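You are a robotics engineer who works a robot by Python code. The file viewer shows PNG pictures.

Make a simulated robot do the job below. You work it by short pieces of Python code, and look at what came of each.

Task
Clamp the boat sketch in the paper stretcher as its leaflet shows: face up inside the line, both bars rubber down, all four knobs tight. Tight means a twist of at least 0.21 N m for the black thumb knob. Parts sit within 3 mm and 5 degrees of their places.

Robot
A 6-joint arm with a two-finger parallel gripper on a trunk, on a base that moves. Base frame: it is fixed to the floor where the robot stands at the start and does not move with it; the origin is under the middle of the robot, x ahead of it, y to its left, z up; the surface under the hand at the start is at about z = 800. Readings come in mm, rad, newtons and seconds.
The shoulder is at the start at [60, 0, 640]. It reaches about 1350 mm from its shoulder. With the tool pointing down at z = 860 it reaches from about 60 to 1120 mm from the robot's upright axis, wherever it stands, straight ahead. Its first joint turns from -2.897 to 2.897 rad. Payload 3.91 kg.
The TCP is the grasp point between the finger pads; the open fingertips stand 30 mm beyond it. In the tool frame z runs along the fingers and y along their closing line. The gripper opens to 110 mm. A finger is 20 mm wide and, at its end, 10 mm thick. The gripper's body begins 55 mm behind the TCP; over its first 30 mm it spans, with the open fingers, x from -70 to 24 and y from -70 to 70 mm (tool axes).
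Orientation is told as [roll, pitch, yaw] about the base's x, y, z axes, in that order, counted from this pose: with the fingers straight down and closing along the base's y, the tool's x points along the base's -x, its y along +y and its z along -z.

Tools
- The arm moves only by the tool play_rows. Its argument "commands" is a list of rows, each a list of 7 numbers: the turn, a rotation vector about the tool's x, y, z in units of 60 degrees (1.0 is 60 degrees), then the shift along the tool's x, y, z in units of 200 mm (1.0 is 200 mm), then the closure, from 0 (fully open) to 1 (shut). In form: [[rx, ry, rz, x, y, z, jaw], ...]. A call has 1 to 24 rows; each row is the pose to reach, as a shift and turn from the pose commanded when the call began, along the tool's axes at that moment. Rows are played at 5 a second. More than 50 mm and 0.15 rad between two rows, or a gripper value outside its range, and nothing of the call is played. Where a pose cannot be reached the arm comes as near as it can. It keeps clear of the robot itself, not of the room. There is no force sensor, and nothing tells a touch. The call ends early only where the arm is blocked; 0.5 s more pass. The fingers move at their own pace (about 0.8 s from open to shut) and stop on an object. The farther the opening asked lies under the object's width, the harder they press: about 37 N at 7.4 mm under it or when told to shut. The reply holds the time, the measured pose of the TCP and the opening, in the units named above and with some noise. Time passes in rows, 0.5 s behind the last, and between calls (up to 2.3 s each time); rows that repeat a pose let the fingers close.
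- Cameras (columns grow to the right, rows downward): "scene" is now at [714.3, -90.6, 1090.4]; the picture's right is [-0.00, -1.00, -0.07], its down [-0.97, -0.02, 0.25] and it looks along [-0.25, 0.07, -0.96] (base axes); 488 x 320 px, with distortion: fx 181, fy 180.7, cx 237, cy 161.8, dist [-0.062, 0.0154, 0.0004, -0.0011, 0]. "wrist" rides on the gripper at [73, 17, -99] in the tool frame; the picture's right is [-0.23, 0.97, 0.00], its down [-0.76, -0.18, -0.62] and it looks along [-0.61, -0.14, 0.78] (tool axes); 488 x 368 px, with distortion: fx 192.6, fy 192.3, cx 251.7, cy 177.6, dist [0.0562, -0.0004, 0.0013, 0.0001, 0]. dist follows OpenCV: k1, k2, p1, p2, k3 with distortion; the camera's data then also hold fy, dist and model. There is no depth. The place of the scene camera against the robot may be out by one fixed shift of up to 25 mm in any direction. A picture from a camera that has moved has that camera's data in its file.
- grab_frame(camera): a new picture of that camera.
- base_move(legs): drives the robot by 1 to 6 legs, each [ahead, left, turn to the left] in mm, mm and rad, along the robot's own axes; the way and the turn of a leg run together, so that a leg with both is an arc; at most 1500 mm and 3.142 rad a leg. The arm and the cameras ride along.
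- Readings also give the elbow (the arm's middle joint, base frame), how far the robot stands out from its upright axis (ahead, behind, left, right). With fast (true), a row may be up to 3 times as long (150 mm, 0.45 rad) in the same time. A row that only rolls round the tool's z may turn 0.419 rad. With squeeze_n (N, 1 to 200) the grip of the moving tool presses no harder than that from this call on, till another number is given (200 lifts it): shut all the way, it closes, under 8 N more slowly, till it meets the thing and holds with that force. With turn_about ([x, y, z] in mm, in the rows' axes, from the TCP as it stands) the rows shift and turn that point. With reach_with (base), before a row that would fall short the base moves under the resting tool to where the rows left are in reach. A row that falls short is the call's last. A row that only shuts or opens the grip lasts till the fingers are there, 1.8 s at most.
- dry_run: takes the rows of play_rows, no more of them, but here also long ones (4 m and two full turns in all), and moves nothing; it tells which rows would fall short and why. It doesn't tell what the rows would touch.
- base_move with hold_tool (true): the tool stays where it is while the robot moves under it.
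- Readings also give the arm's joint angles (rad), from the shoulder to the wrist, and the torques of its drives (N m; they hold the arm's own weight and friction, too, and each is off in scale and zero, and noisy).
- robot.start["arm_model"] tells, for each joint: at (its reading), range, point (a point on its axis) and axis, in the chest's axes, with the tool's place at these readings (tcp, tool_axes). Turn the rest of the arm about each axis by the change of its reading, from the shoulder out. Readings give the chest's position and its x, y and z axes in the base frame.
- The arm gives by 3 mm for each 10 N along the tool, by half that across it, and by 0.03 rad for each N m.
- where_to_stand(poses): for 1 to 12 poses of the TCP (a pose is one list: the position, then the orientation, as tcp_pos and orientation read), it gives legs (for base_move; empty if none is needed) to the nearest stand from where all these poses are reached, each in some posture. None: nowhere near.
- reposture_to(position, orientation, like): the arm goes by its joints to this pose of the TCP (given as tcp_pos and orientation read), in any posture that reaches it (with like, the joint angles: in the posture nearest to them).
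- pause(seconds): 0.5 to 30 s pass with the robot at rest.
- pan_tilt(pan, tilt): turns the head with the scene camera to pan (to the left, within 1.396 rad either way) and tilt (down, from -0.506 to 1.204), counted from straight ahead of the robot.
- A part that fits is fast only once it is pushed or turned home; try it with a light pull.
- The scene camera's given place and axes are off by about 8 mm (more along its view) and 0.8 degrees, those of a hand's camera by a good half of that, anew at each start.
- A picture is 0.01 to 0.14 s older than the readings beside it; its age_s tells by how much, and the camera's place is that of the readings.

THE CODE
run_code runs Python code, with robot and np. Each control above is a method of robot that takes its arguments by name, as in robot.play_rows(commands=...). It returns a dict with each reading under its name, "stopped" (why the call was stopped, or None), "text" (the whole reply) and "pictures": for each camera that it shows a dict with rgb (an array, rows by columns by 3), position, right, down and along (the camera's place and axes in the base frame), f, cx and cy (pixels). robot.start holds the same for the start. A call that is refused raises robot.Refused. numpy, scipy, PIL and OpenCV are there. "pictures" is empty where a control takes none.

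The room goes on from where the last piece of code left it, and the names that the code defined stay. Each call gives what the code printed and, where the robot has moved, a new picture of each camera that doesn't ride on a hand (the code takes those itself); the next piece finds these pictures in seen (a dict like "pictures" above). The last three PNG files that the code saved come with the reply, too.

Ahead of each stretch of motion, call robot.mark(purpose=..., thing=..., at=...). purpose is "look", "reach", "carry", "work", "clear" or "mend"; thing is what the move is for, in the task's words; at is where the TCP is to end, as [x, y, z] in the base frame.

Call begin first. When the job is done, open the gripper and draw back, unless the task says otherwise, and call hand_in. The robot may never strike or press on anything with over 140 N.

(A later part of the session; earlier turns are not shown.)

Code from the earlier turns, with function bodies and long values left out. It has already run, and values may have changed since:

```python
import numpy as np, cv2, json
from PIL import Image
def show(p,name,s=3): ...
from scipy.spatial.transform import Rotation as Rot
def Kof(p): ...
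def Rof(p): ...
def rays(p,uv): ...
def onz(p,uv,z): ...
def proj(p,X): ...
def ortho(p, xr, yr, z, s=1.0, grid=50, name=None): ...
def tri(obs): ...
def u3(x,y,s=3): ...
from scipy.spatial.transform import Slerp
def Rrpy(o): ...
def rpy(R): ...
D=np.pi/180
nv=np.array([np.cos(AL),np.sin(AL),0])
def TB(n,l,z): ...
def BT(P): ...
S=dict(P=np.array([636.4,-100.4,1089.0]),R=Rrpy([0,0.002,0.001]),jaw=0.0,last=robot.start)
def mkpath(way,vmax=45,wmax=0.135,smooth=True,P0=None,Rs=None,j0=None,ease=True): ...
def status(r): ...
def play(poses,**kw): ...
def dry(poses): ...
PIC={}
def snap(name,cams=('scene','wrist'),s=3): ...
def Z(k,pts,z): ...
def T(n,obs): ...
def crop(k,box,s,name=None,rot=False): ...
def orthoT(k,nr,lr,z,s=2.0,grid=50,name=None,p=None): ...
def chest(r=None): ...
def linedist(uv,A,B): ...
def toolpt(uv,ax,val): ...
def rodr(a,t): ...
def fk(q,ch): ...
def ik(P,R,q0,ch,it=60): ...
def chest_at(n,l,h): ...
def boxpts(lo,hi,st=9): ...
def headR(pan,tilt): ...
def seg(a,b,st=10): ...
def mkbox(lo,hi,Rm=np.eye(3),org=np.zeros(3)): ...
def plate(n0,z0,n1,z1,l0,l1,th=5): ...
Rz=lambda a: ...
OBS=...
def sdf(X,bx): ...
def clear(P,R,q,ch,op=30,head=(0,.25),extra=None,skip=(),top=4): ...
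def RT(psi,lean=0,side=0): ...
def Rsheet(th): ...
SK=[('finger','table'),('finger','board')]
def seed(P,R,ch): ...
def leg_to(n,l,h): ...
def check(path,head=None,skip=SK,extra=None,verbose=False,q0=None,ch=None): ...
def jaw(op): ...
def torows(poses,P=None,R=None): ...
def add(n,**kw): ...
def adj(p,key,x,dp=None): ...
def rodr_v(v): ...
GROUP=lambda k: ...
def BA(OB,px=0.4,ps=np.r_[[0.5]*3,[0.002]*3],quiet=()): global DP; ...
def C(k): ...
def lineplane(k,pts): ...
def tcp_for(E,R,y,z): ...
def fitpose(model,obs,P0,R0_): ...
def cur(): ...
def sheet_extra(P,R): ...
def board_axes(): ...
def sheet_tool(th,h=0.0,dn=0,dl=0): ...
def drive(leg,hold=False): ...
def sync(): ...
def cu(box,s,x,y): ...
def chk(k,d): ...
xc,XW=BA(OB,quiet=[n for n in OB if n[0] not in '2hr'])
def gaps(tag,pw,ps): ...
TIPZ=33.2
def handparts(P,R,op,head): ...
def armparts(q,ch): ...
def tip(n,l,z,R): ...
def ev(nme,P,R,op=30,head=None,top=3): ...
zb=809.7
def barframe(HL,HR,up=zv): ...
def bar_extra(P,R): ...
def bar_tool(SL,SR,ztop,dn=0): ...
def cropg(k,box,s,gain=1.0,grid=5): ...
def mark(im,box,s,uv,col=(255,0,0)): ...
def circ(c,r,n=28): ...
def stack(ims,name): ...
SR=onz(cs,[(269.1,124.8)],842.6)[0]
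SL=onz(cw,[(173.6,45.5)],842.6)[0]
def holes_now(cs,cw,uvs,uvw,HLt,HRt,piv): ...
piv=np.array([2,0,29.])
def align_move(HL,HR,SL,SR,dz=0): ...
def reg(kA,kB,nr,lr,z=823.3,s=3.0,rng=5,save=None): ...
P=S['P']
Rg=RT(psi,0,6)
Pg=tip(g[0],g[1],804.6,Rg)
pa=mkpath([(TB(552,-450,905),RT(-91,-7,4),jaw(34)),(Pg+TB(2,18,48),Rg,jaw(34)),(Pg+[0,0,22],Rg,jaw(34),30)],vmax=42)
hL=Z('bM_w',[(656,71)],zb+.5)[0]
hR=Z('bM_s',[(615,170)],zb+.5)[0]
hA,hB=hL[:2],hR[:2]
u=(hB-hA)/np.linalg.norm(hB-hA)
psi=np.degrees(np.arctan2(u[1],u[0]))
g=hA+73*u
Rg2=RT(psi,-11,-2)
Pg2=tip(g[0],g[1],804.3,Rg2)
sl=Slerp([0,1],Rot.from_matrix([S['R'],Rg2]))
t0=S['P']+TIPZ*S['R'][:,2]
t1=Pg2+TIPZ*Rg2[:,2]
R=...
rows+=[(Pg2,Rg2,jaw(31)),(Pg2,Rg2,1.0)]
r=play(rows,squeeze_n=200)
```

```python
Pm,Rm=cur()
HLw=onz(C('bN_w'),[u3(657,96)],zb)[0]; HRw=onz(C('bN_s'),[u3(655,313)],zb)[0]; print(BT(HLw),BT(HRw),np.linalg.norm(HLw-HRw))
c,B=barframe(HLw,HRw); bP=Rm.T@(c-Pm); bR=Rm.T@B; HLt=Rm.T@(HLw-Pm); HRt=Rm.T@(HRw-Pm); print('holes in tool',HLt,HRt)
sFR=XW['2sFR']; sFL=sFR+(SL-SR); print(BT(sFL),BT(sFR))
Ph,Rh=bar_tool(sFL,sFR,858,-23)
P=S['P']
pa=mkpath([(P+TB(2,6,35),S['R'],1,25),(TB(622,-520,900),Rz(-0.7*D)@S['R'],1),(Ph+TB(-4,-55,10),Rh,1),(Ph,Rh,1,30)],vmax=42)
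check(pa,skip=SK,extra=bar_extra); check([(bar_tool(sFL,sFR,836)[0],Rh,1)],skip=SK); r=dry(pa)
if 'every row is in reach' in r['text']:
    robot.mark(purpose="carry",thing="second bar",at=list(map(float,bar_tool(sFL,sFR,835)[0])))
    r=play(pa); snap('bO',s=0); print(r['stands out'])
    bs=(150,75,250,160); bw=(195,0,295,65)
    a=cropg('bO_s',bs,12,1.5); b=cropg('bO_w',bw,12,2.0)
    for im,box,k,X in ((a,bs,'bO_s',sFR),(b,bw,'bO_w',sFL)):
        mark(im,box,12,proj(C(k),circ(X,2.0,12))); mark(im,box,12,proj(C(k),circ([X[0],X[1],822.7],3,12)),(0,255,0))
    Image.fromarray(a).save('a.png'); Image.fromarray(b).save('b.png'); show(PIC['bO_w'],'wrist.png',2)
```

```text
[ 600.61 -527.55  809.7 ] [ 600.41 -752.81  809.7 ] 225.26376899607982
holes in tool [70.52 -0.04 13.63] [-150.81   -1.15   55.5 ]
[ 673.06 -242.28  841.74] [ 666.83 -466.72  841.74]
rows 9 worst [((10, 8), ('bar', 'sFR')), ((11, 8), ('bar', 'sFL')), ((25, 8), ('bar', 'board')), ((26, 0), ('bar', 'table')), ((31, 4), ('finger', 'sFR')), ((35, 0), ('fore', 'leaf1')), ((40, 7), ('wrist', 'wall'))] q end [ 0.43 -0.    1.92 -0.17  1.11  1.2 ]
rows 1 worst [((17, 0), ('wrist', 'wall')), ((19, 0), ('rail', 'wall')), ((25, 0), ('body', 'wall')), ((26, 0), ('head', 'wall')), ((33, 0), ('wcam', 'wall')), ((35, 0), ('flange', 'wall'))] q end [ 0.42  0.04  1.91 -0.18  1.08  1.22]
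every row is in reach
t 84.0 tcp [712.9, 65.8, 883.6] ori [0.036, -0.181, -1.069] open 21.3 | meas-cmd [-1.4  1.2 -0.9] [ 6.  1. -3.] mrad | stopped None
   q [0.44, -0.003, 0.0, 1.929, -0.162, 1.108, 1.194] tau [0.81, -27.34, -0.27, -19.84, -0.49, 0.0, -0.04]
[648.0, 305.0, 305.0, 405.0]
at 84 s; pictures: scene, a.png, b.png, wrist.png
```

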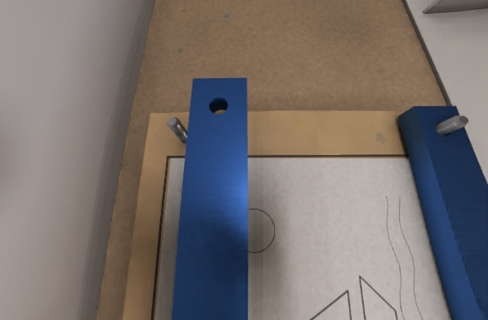

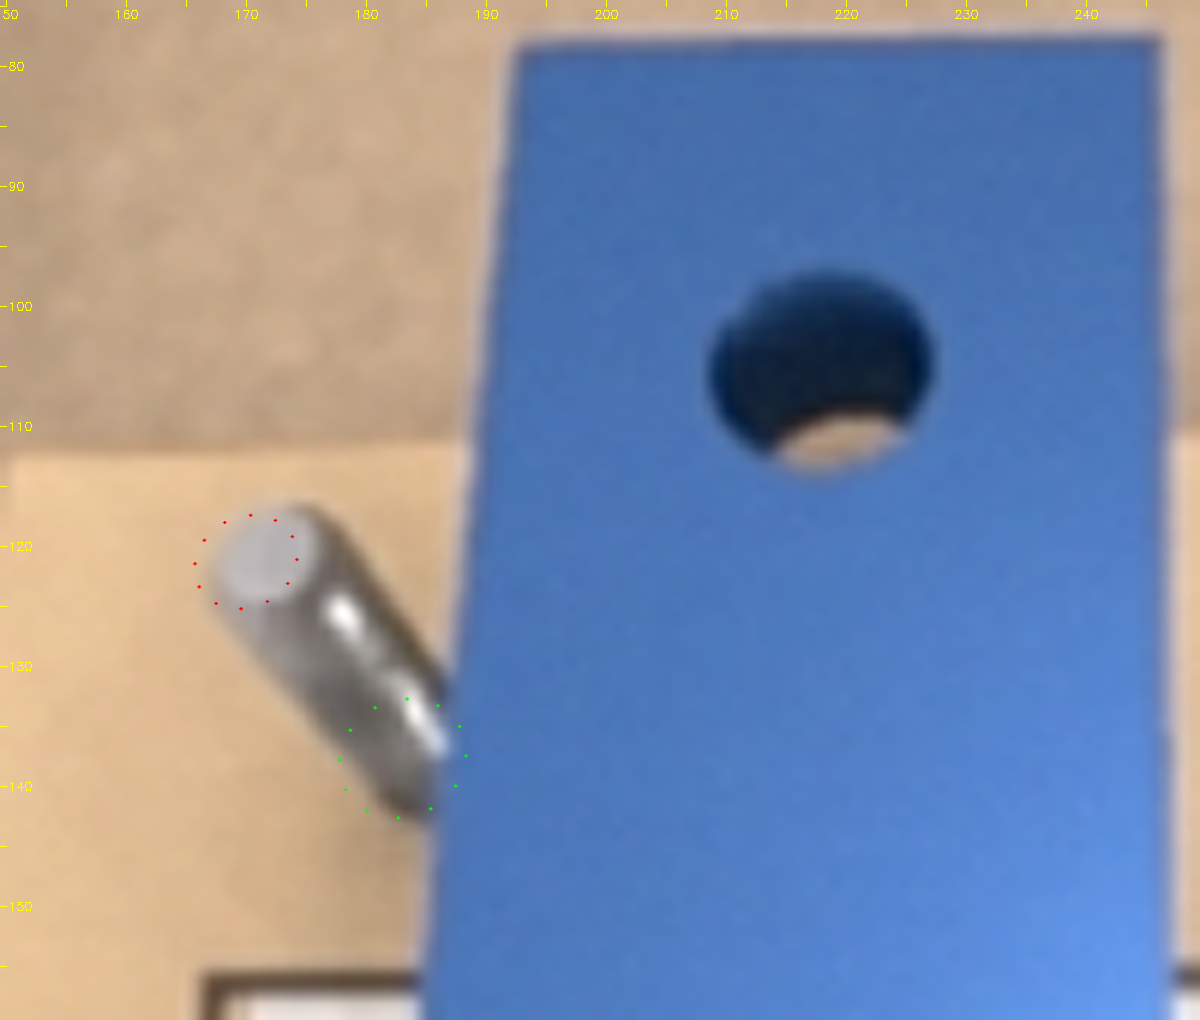

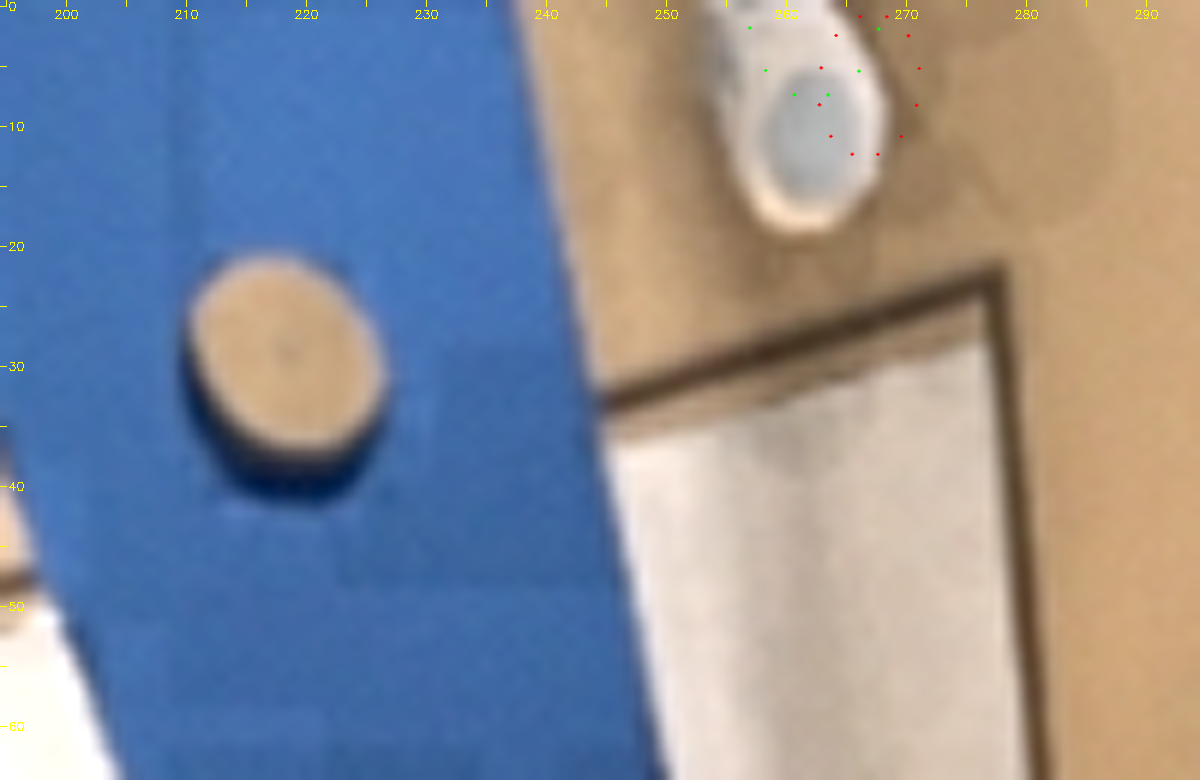

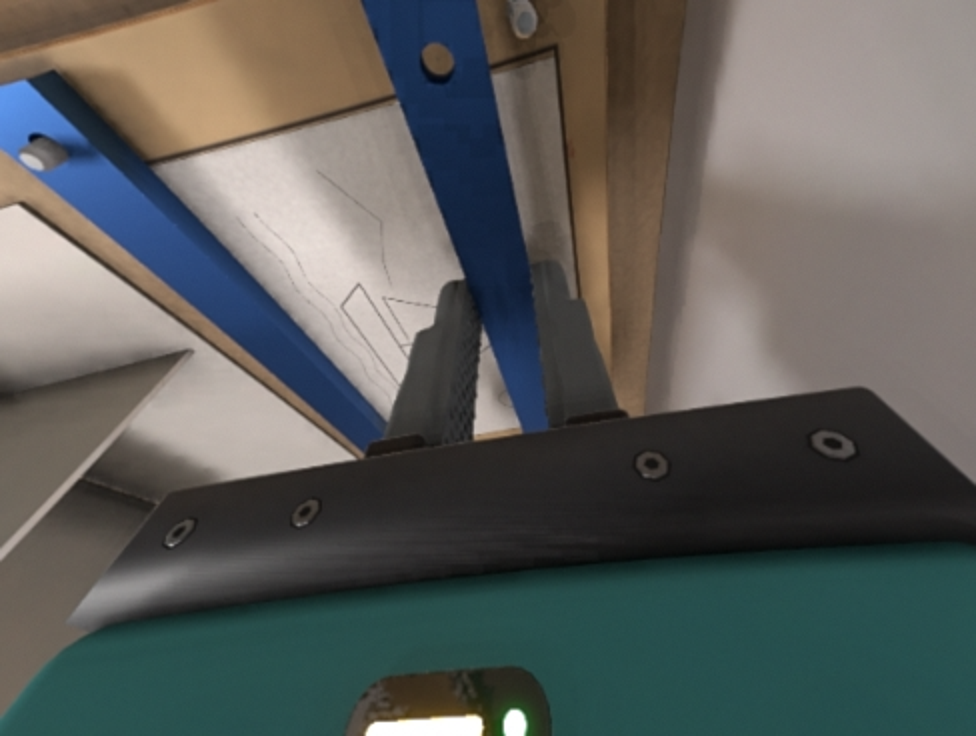

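```python
cs,cw=C('bO_s'),C('bO_w')
SR2=onz(cs,[(171.9,120.8)],842.6)[0]; SL2=onz(cw,[(261.9,10.6)],842.6)[0]; print('studs',BT(SL2),BT(SR2),np.linalg.norm(SR2-SL2))
def holes_fix(cs,cw,uvs,uvw,sag=0.5):
    Pm,Rm=cur(); Ry=rodr(np.array([0,1.,0]),sag*D); HL=Pm+Rm@(piv+Ry@(HLt-piv)); HR=Pm+Rm@(piv+Ry@(HRt-piv))
    return onz(cw,[uvw],HL[2])[0],onz(cs,[uvs],HR[2])[0]
HL,HR=holes_fix(cs,cw,(217.9,105.4),(218.3,31.3)); print('holes',BT(HL),BT(HR),np.linalg.norm(HL-HR)); print('offsets',BT(SL2-HL),BT(SR2-HR))
P1,R1=align_move(HL,HR,SL2,SR2,-0.5)
check([(P1,R1,1)],skip=SK)
r=play([((S['P']+P1)/2+[0,0,0.7],R1,1),(P1,R1,1),(P1,R1,1)]); snap('bP',s=0); print(r['stands out'])
dR=reg('bO_s','bP_s',(560,695),(-492,-380)); dL=reg('bO_w','bP_w',(560,700),(-340,-240))
HL2,HR2=holes_fix(C('bP_s'),C('bP_w'),(217.9,105.4),(218.3,31.3)); print('holes',BT(HL2),BT(HR2)); print('offsets L',BT(SL2+dL-HL2),'R',BT(SR2+dR-HR2))
bs=(170,75,290,135); bw=(165,0,285,60); a=cropg('bP_s',bs,10,1.5); b=cropg('bP_w',bw,10,2.0); mark(a,bs,10,[(217.9,105.4)]); mark(b,bw,10,[(218.3,31.3)]); stack([a,b],'a.png')
```

```text
studs [ 670.42 -242.79  842.6 ] [ 665.58 -466.45  842.6 ] 223.70769801070566
holes [ 649.47 -241.57  858.11] [ 642.94 -465.31  854.8 ] 223.861945214427
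offsets [ 20.95  -1.23 -15.51] [ 22.64  -1.14 -12.2 ]
yaw 0.43 shift [21.44 -1.18 -0.5 ]
rows 1 worst [((19, 0), ('wrist', 'wall')), ((20, 0), ('rail', 'wall')), ((26, 0), ('body', 'wall')), ((27, 0), ('head', 'wall')), ((35, 0), ('wcam', 'wall')), ((36, 0), ('flange', 'wall'))] q end [ 0.42  0.04  1.89 -0.17  1.11  1.21]
t 85.0 tcp [732.2, 75.0, 885.4] ori [0.038, -0.186, -1.058] open 21.3 | meas-cmd [-1.1  0.5  1.4] [ 3. -3.  1.] mrad | stopped None
   q [0.424, 0.028, 0.0, 1.89, -0.169, 1.114, 1.203] tau [1.51, -28.5, -0.02, -19.98, -0.5, -0.06, -0.17]
[668.0, 305.0, 305.0, 406.0]
reg bO_s bP_s -0.38 -0.13 score 0.86
reg bO_w bP_w 0.4 1.18 score 0.78
holes [ 670.6  -241.79  859.58] [ 665.83 -466.78  857.39]
offsets L [  0.21   0.18 -16.98] R [ -0.62   0.21 -14.79]
at 85 s; pictures: scene, a.png
```

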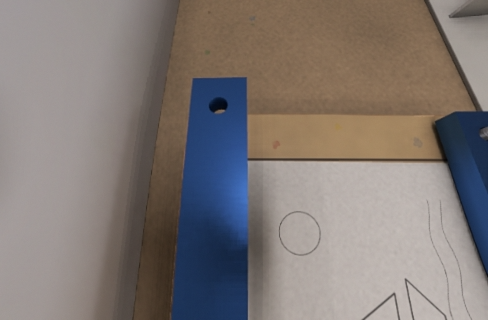

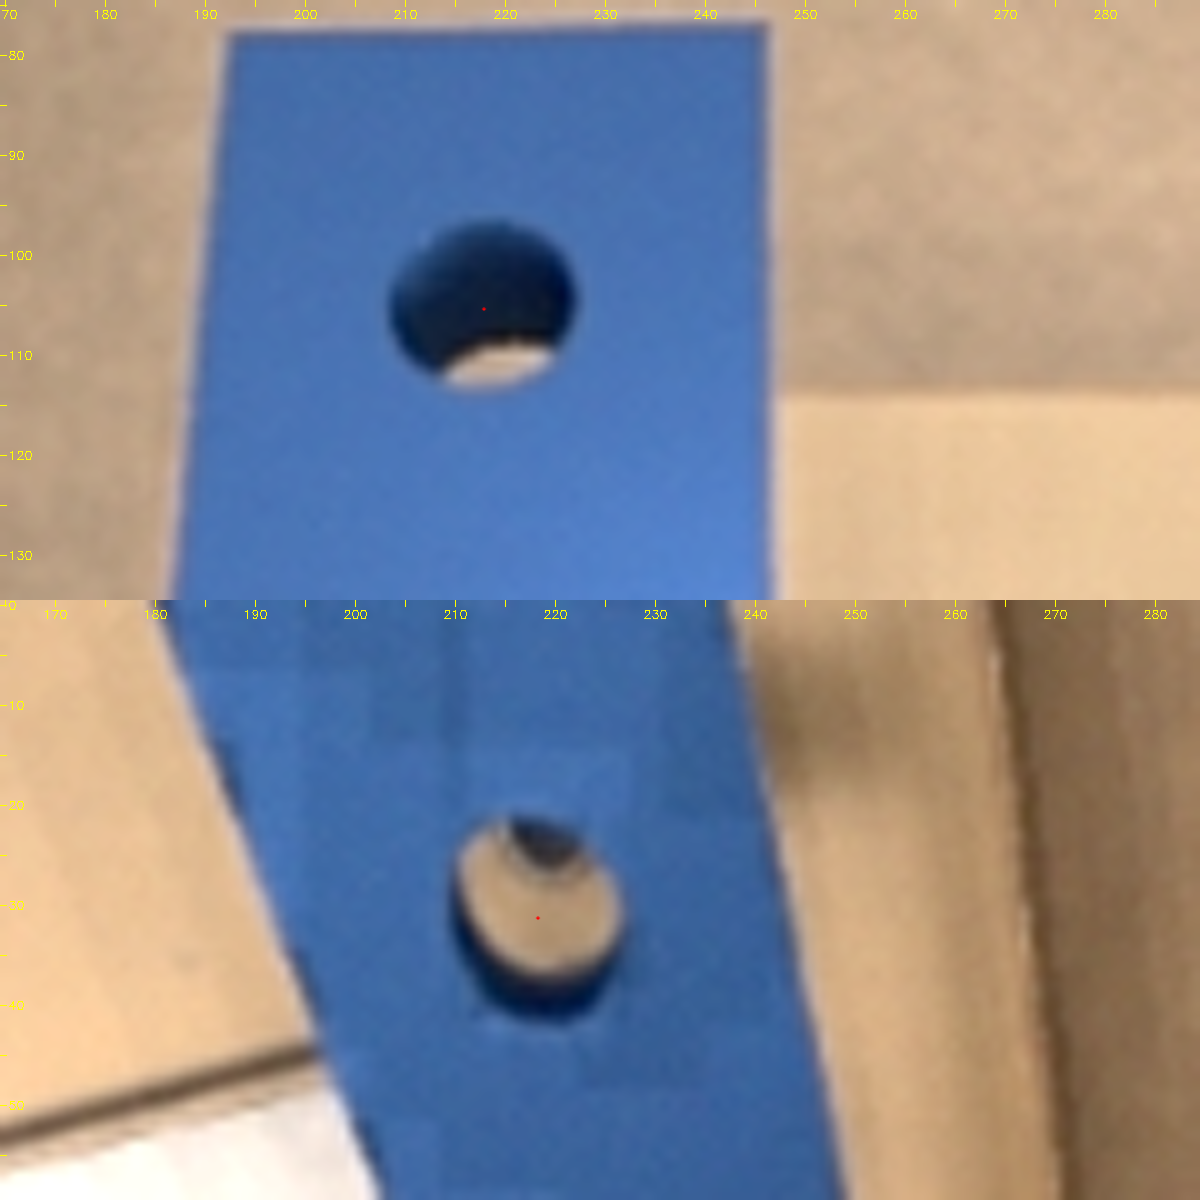

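```python
P=S['P']; R=S['R']
r=play([(P-[0,0,z],R,1) for z in (3,6,9,12)]); snap('bQ',s=0)
stack([cropg('bQ_s',(170,70,290,135),10,1.5),cropg('bQ_w',(165,0,285,60),10,2.0)],'a.png')
```

```text
t 86.1 tcp [733.1, 75.1, 872.8] ori [0.038, -0.186, -1.058] open 21.3 | meas-cmd [-0.2  0.6  0.8] [ 3. -3.  1.] mrad | stopped None
   q [0.424, 0.033, 0.0, 1.906, -0.171, 1.094, 1.208] tau [2.14, -28.4, 0.22, -19.46, -0.46, -0.02, -0.17]
at 86 s; pictures: scene, a.png
```

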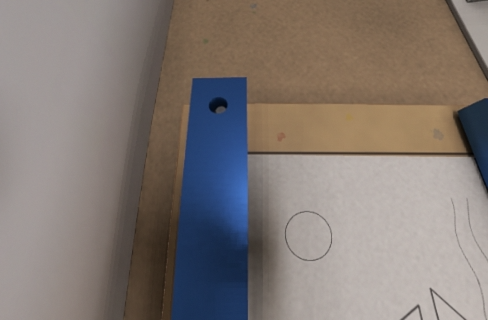

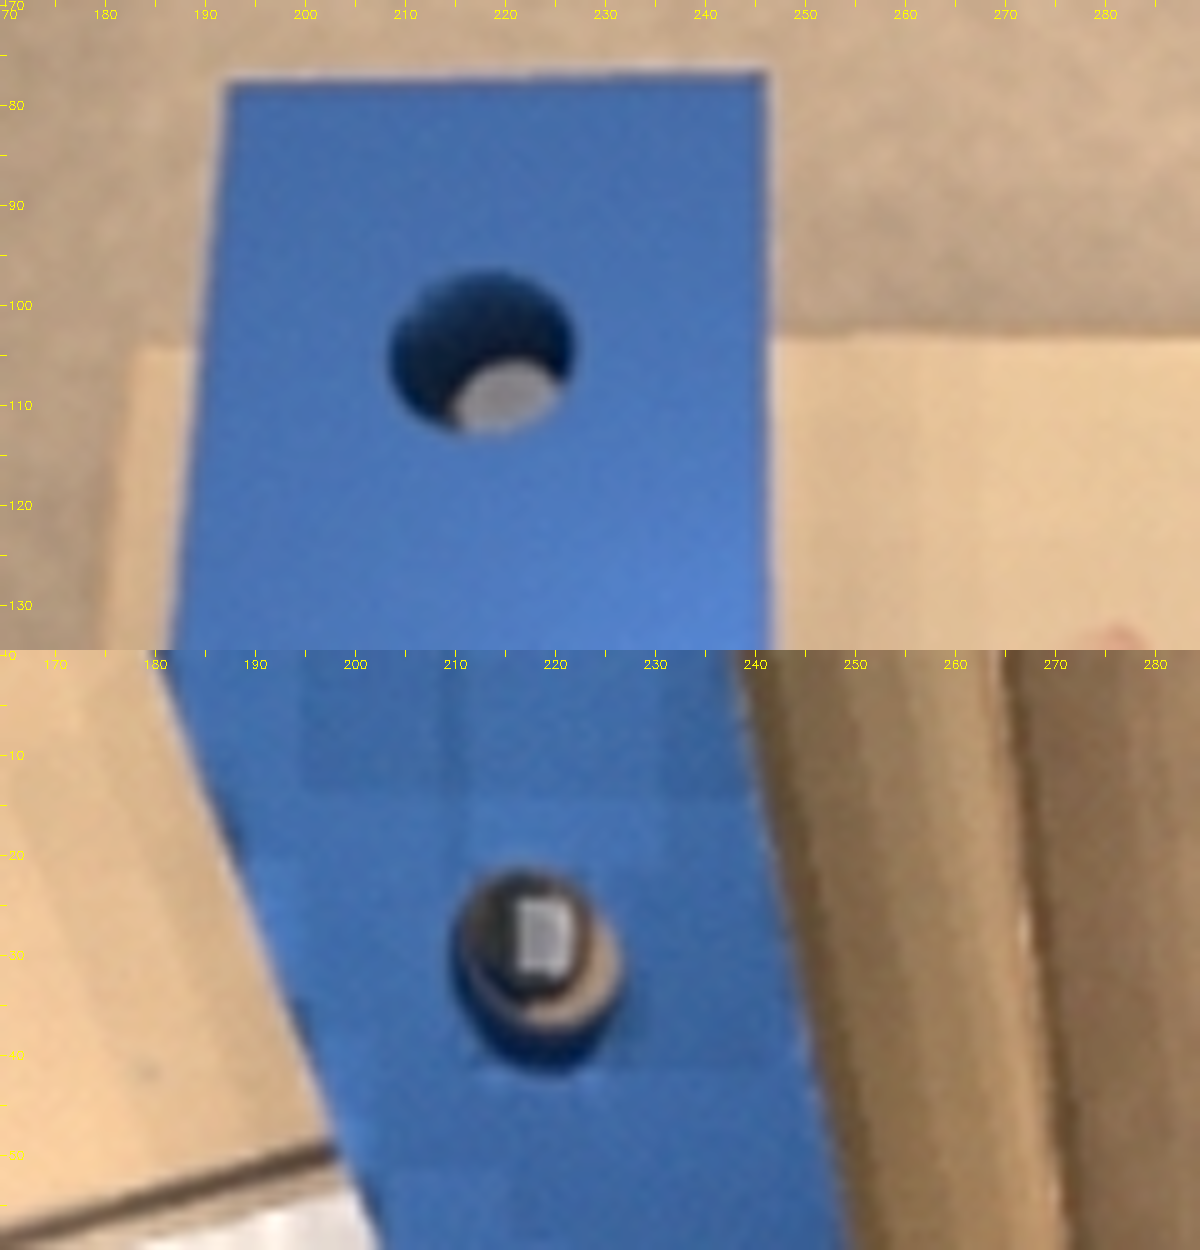

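```python
P=S['P']; R=S['R']
r=play([(P-[0,0,z],R,1) for z in (4,8,11,12)])
P=S['P']; P2=P+TB(-25,10,55)
robot.mark(purpose="clear",thing="second bar",at=list(map(float,P2)))
r=play([(P,R,jaw(34)),(P+[0,0,12],R,jaw(34)),(P+TB(-6,2,35),R,jaw(38)),(P2,R,jaw(42))])
r=robot.pan_tilt(pan=0.0,tilt=0.45); S['last']=r; print(r['head pan, tilt'],r['stands out'],r['stopped'])
snap('kA')
```

```text
t 87.0 tcp [733.0, 75.5, 863.4] ori [0.038, -0.187, -1.06] open 21.3 | meas-cmd [-0.3  1.   3.4] [ 2. -3. -1.] mrad | stopped None
   q [0.422, 0.04, 0.0, 1.92, -0.175, 1.073, 1.215] tau [0.39, -27.6, 0.19, -17.64, -0.71, 0.18, 0.05]
t 88.6 tcp [705.6, 72.9, 915.6] ori [0.034, -0.185, -1.061] open 41.7 | meas-cmd [-1.1  2.5  0.6] [ 2.  1. -3.] mrad | stopped None
   q [0.424, -0.028, 0.0, 1.892, -0.166, 1.171, 1.194] tau [1.37, -25.02, 0.01, -19.66, -0.4, 0.22, -0.15]
[-0.002, 0.449] [643.0, 305.0, 305.0, 365.0] None
at 90 s; pictures: scene, scene.png, wrist.png
```

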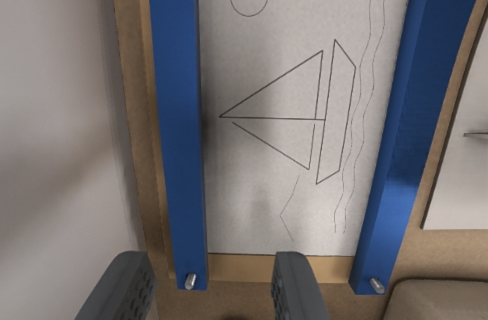

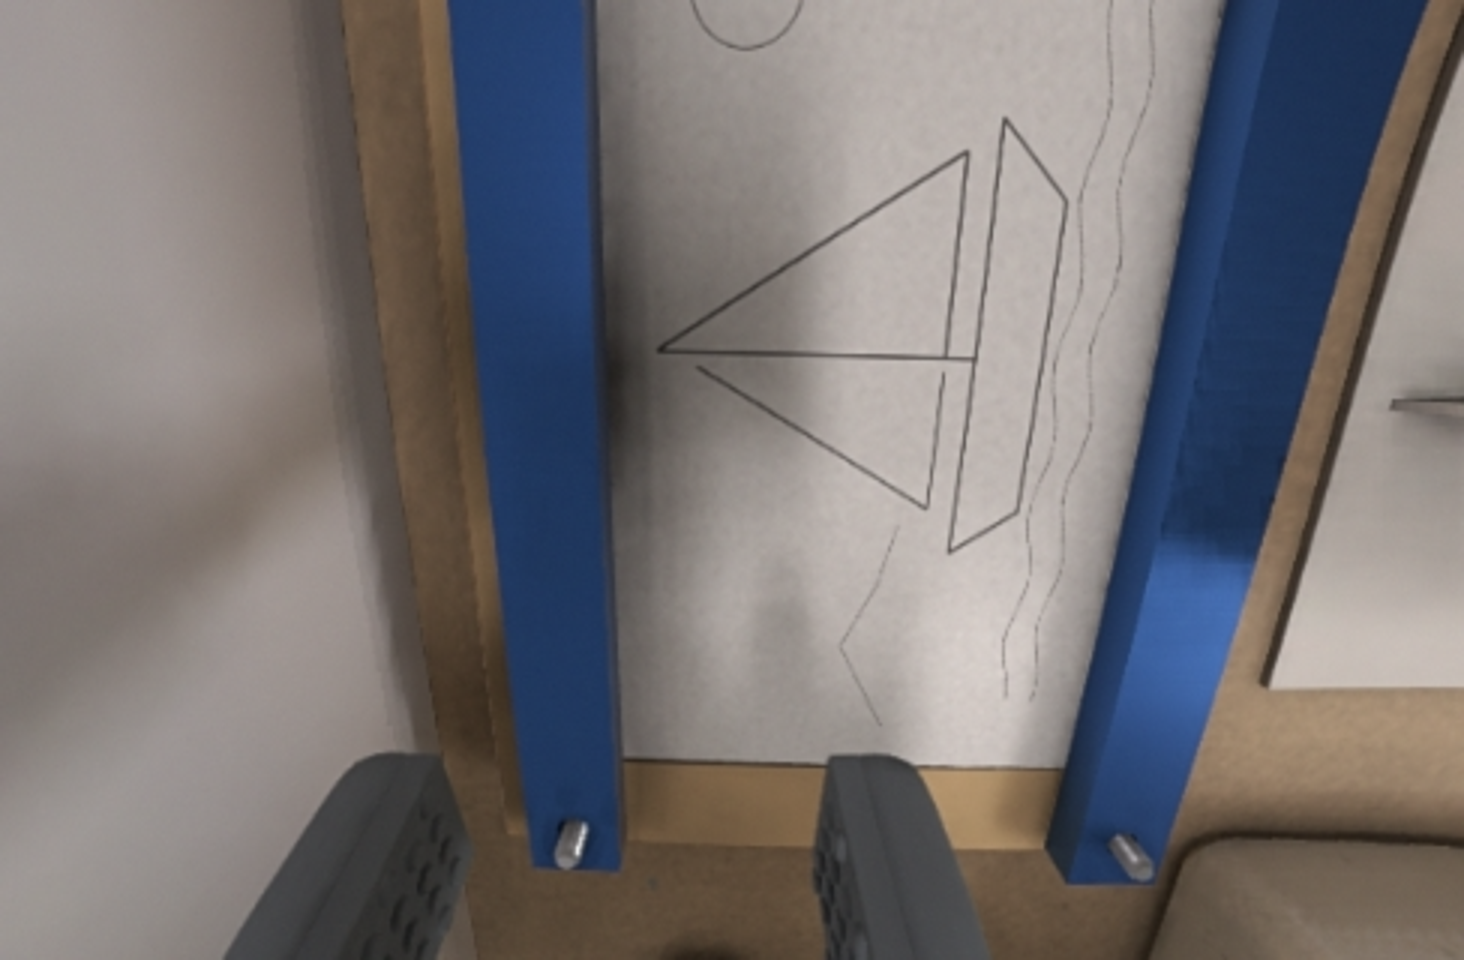

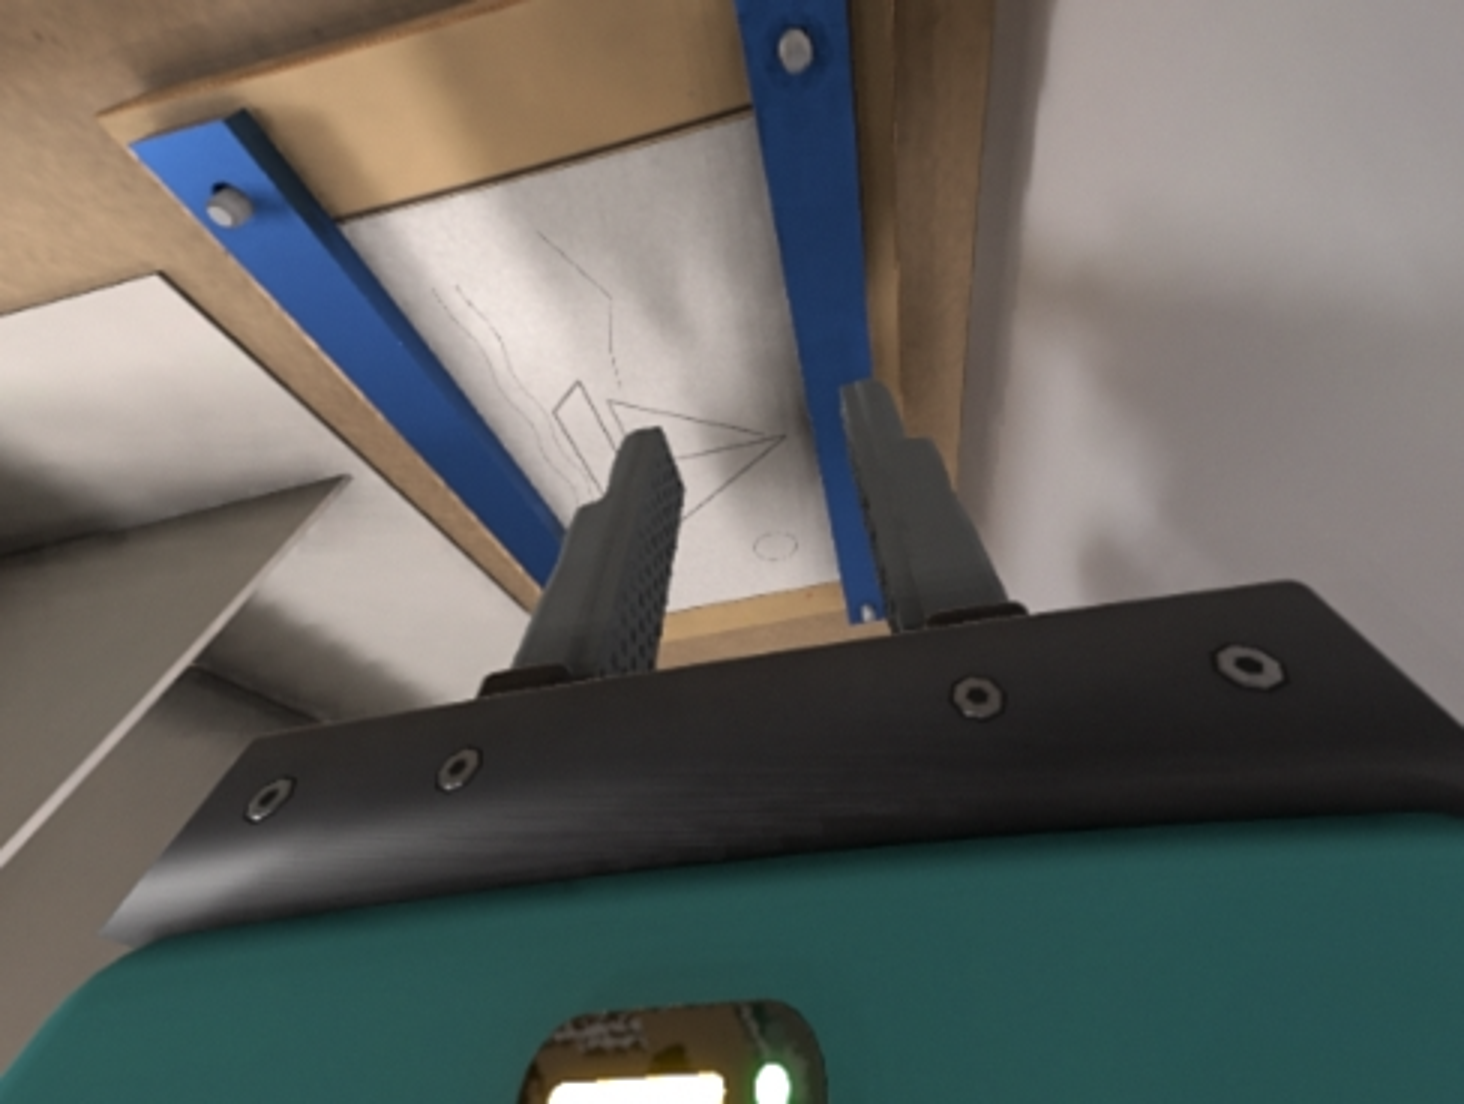

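```python
T('near bar corner a',dict(kA_s=(1067,883),kA_w=(221,121))); T('near bar corner b',dict(kA_s=(1155,884),kA_w=(130,147)))
T('stud NL',dict(kA_s=(1141,869),kA_w=(220,214))); T('stud FL',dict(kA_s=(568,857),kA_w=(794,54)))
T('mast',dict(kA_s=(658,351),kA_w=(786,437))); T('hullL',dict(kA_s=(949,552),kA_w=(579,381))); T('hill',dict(kA_s=(841,646),kA_w=(611,298))); T('sailL',dict(kA_s=(927,509),kA_w=(609,401)))
T('leaflet foot',dict(kA_s=(1268,688),kA_w=(158,273))); T('rib',dict(kA_s=(1391,403),kA_w=(350,476)))
Pm,Rm=cur()
for n,a,b in (('tip +y inner',(441,757),(840,388)),('tip -y inner',(830,757),(660,428))):
    cs,cw=C('kA_s'),C('kA_w')
    for c,uv,x in ((cs,a,-10),(cw,b,10)):
        o=Rm.T@(c['position']-Pm); d=Rm.T@rays(c,[u3(*uv)])[0]; print(n,'y=+-20.85:',o+d*((20.85*(1 if '+' in n else -1))-o[1])/d[1],' x:',o+d*(x-o[0])/d[0])
print(Rm.T@(cs['position']-Pm),Rm.T@(cw['position']-Pm))
```

```text
near bar corner a nlz [ 550.41 -224.99  836.19] [0.4, 0.4]
near bar corner b nlz [ 528.85 -224.88  836.63] [0.2, 0.2]
stud NL nlz [ 539.59 -238.01  843.22] [0.6, 0.6]
stud FL nlz [ 671.48 -241.92  842.82] [0.6, 0.6]
mast nlz [ 648.08 -353.64  825.6 ] [0.3, 0.3]
hullL nlz [ 585.65 -309.7   824.43] [0.3, 0.3]
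hill nlz [ 608.26 -286.23  824.32] [0.4, 0.4]
sailL nlz [ 591.65 -319.83  824.64] [0.2, 0.2]
leaflet foot nlz [ 474.52 -255.16  800.92] [0.1, 0.1]
rib nlz [ 464.42 -339.42  800.92] [0.6, 0.6]
tip +y inner y=+-20.85: [-11.04  20.85  29.29]  x: [-10.    21.43  30.08]
tip +y inner y=+-20.85: [15.58 20.85 17.74]  x: [10.   21.32 29.14]
tip -y inner y=+-20.85: [-11.76 -20.85  28.84]  x: [-10.   -21.29  30.17]
tip -y inner y=+-20.85: [ 11.67 -20.85  25.11]  x: [ 10.   -21.9   28.51]
[-62.25  -8.08  -9.34] [ 70.58  16.22 -94.58]
at 90 s; pictures: none, as the robot has not moved
```

```python
TIPZ=31.0
OBS['bar1']=mkbox([-11,-124,824],[11,124,836.6],Rz(-1.5*D),[537,-350.3,0]); OBS['bar2']=mkbox([-11,-124,824],[11,124,836.6],Rz(-1.5*D),[668.3,-354.3,0])
STUD=dict(NL=TB(539.8,-238.1,843.1),NR=TB(533.8,-462.6,843.1),FL=TB(671.2,-242.2,843.1),FR=TB(665.6,-466.5,843.1))
for k,X in STUD.items(): a,b,_=BT(X); OBS['s'+k]=mkbox([a-3,b-3,822],[a+3,b+3,843])
KN=dict(k1=TB(646.6,-128.6,816),k2=TB(565.4,-149.8,816),k3=TB(471.9,238.4,816),k4=TB(357.8,233,816))
for k,X in KN.items(): a,b,_=BT(X); OBS[k]=mkbox([a-15,b-15,800],[a+15,b+15,817])
Rk=RT(0); Pk=KN['k2']+[0,0,19.5]
pa=mkpath([(TB(600,-240,925),RT(-65,-5),jaw(44)),(TB(572,-170,905),RT(-20),jaw(46)),(Pk+[0,0,30],Rk,jaw(46),30)])
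check(pa,skip=[]); check([(Pk,Rk,jaw(46))],skip=[]); r=dry(pa)
if 'every row is in reach' in r['text']:
    robot.mark(purpose="reach",thing="first knob",at=list(map(float,Pk)))
    r=play(pa); snap('kB'); print(r['stands out'])
```

```text
rows 12 worst [((19, 11), ('finger', 'k2')), ((34, 11), ('finger', 'table')), ((41, 11), ('finger', 'board')), ((42, 10), ('finger', 'bar1')), ((48, 7), ('finger', 'sNL')), ((48, 8), ('head', 'wall')), ((51, 0), ('finger', 'bar2'))] q end [ 0.28 -0.19  2.14 -0.    1.19 -0.31]
rows 1 worst [((4, 0), ('finger', 'table')), ((8, 0), ('finger', 'k2')), ((28, 0), ('wcam', 'cup')), ((29, 0), ('head', 'k1')), ((33, 0), ('finger', 'board')), ((36, 0), ('head', 'board'))] q end [ 0.28 -0.17  2.18 -0.    1.13 -0.31]
every row is in reach
t 92.8 tcp [562.0, 160.9, 866.6] ori [-0.001, -0.001, 0.534] open 44.8 | meas-cmd [-0.9  2.   1.1] [-0. -1. -0.] mrad | stopped None
   q [0.272, -0.194, 0.0, 2.138, 0.0, 1.192, -0.304] tau [0.8, -14.83, 0.22, -18.9, -0.1, 0.19, -0.06]
[617.0, 305.0, 305.0, 305.0]
at 93 s; pictures: scene, scene.png, wrist.png
```

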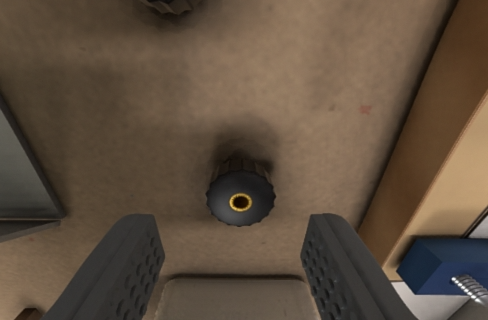

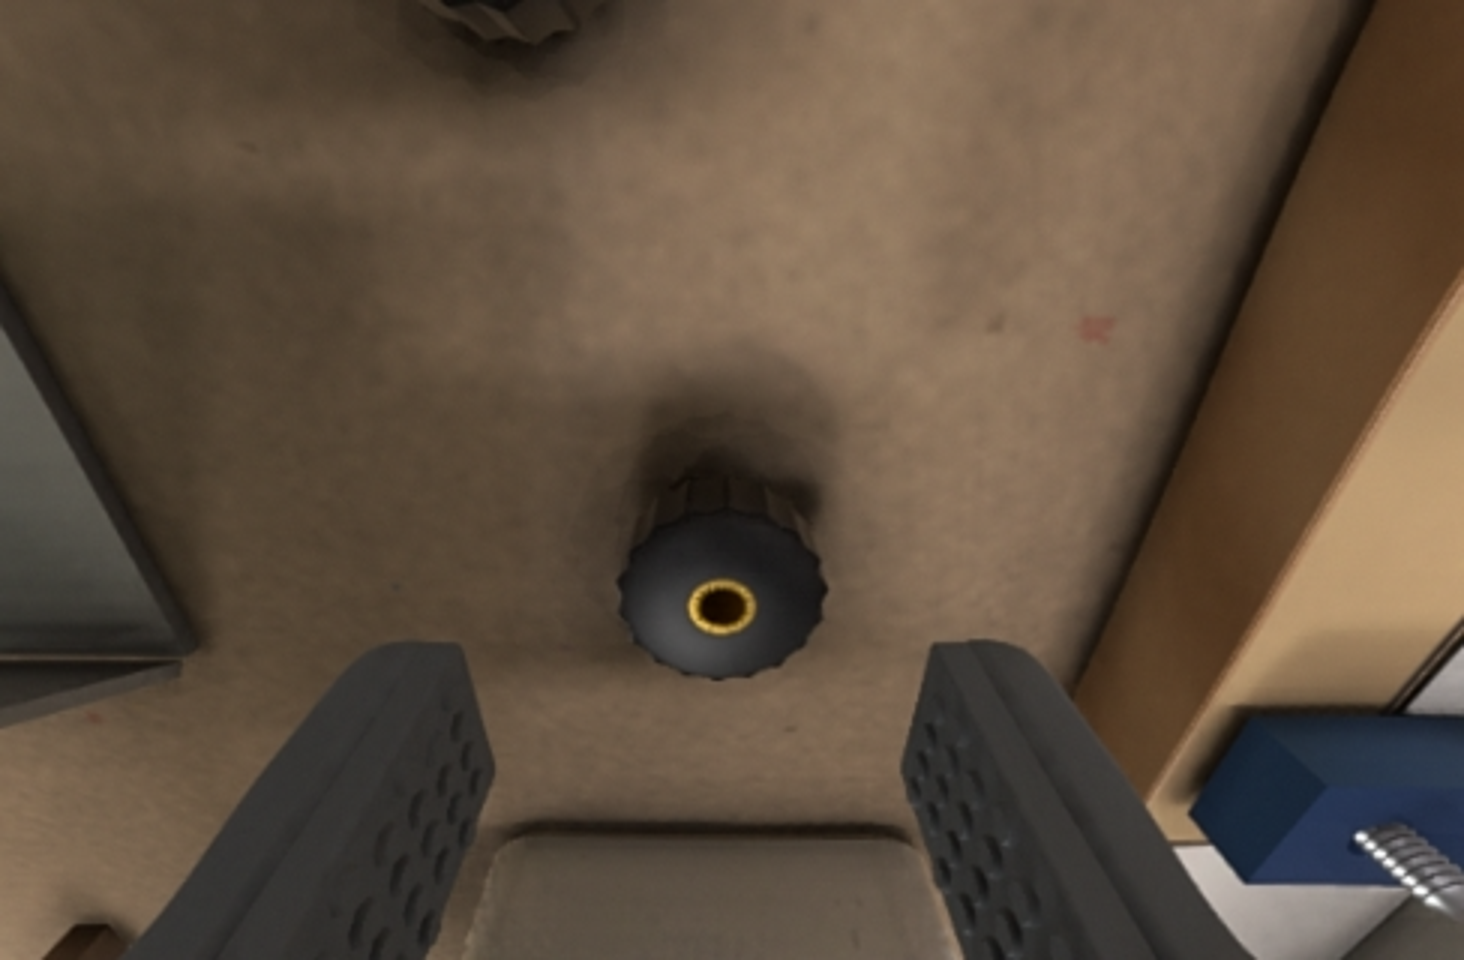

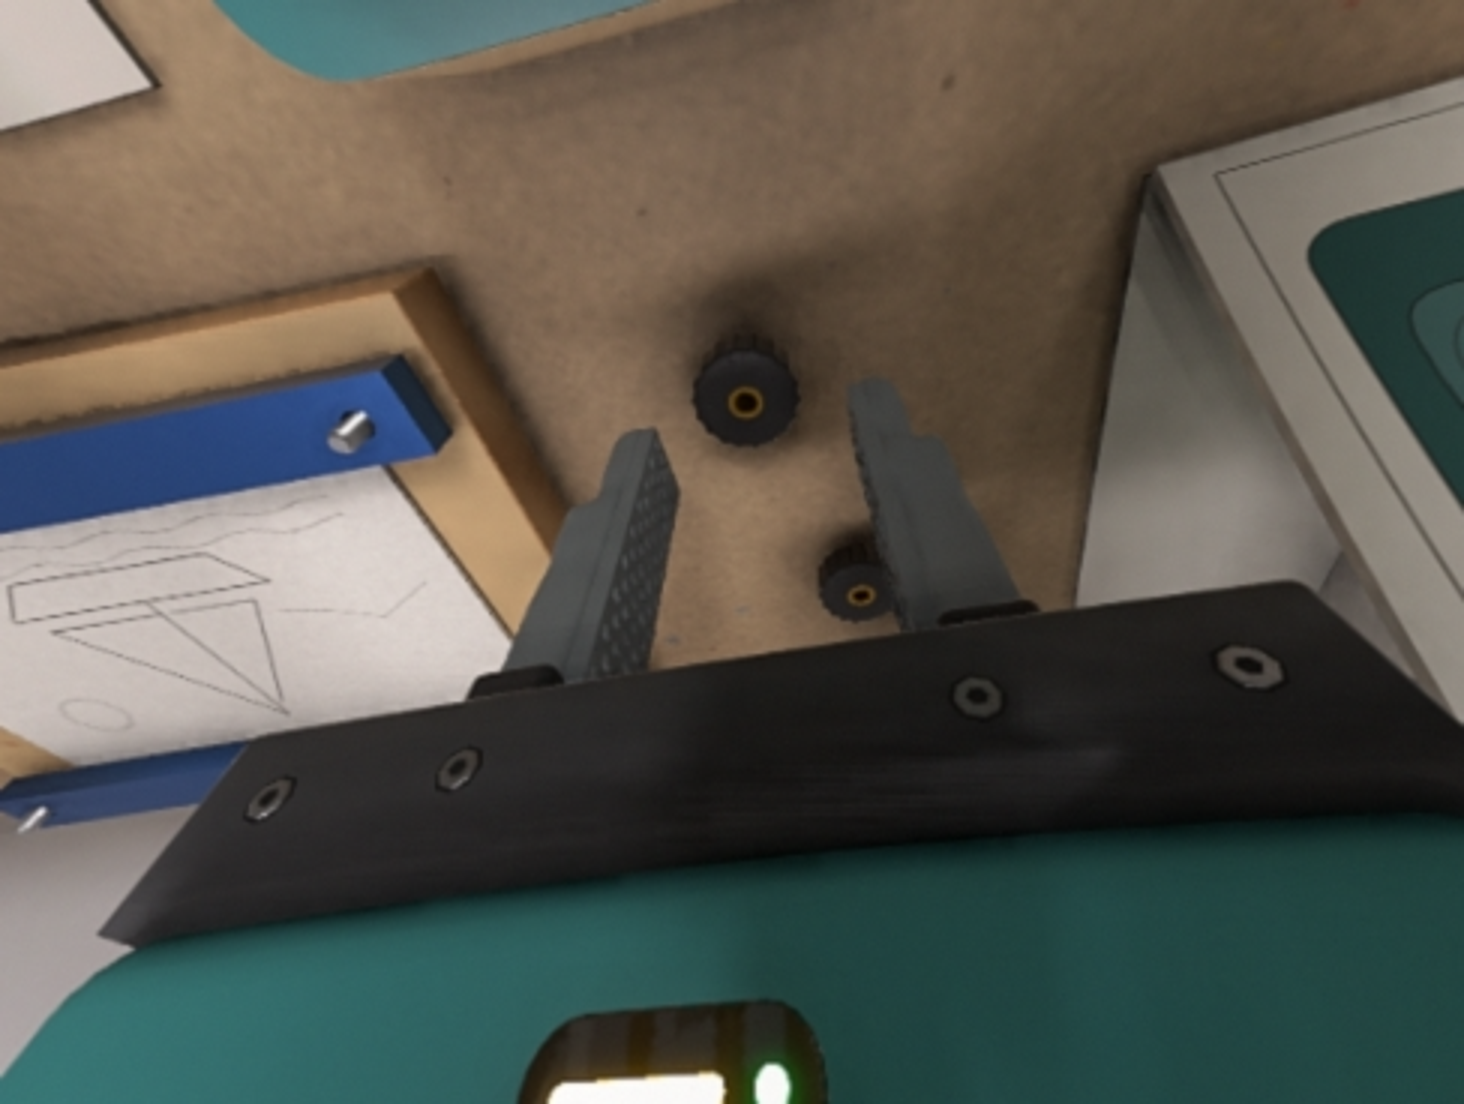

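```python
def ring(k,X,rad=None):
    c=C(k); uv=proj(c,X)[0]; rng=np.linalg.norm(X-c['position']); R=rad or int(c['f']/rng*13)+6
    x0,y0=max(0,int(uv[0])-R),max(0,int(uv[1])-R); a=PIC[k]['rgb'][y0:int(uv[1])+R+1,x0:int(uv[0])+R+1].astype(np.float32)
    s=4; a=cv2.resize(a,None,fx=s,fy=s,interpolation=cv2.INTER_CUBIC)
    ch=(a[...,0]-a[...,2]); sat=ch/(a[...,0]+12)
    m=((sat>0.5)&(ch>14)).astype(np.uint8); n,lab,st,cen=cv2.connectedComponentsWithStats(m)
    if n<2: return None
    ctr=(uv-[x0,y0]+.5)*s; i=1+np.argmax([st[j,4]/(1+(np.linalg.norm(cen[j]-ctr)/(s*R*0.6))**2) for j in range(1,n)])
    mm=lab==i; th=0.5*np.percentile(ch[mm],80); mm2=((ch>th)&(cv2.dilate(mm.astype(np.uint8),np.ones((7,7),np.uint8))>0)).astype(np.uint8)
    h=cv2.convexHull(np.argwhere(mm2)[:,::-1].astype(np.int32)); M=cv2.moments(h)
    return np.array([(M['m10']/M['m00']+.5)/s-.5+x0,(M['m01']/M['m00']+.5)/s-.5+y0]),2*np.sqrt(M['m00']/np.pi)/s
def knob(tag,X,show_=True):
    a,b=ring(tag+'_s',X),ring(tag+'_w',X); Y,e=tri([(C(tag+'_s'),a[0]),(C(tag+'_w'),b[0])]); Pm,Rm=cur()
    if show_: print(tag,'ring px',a[0],round(a[1],1),b[0],round(b[1],1),'nlz',BT(Y),e,'in tool',Rm.T@(Y-Pm))
    return Y
K=knob('kB',KN['k2'])
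Pm,Rm=cur(); off=Pm-S['P']
Pk=np.r_[K[:2],835.5]-np.r_[off[:2]*0.7,0]
robot.mark(purpose="reach",thing="first knob",at=list(map(float,Pk)))
r=play([(Pk+[0,0,14],Rk,jaw(44)),(Pk+[0,0,3],Rk,jaw(42)),(Pk,Rk,jaw(40)),(Pk,Rk,1.0)],squeeze_n=20); snap('kC'); K=knob('kC',K)
```

```text
kB ring px [240.31 201.82] 20.2 [248.02 133.81] 10.5 nlz [ 564.18 -150.25  815.44] [0.3, 0.3] in tool [ 1.52 -2.62 51.16]
t 94.6 tcp [561.2, 159.2, 835.7] ori [0.002, 0.002, 0.535] open 28.5 | meas-cmd [-1.5  2.8  0.2] [1. 3. 1.] mrad | stopped None
   q [0.279, -0.175, 0.0, 2.18, 0.0, 1.136, -0.309] tau [1.9, -15.6, 0.01, -18.79, 0.07, 0.36, -0.1]
kC ring px [232.09 272.37] 26.0 [251.98 154.35] 13.1 nlz [ 563.93 -150.1   816.14] [0.2, 0.2] in tool [ 0.12 -1.5  19.56]
at 95 s; pictures: scene, scene.png, wrist.png
```

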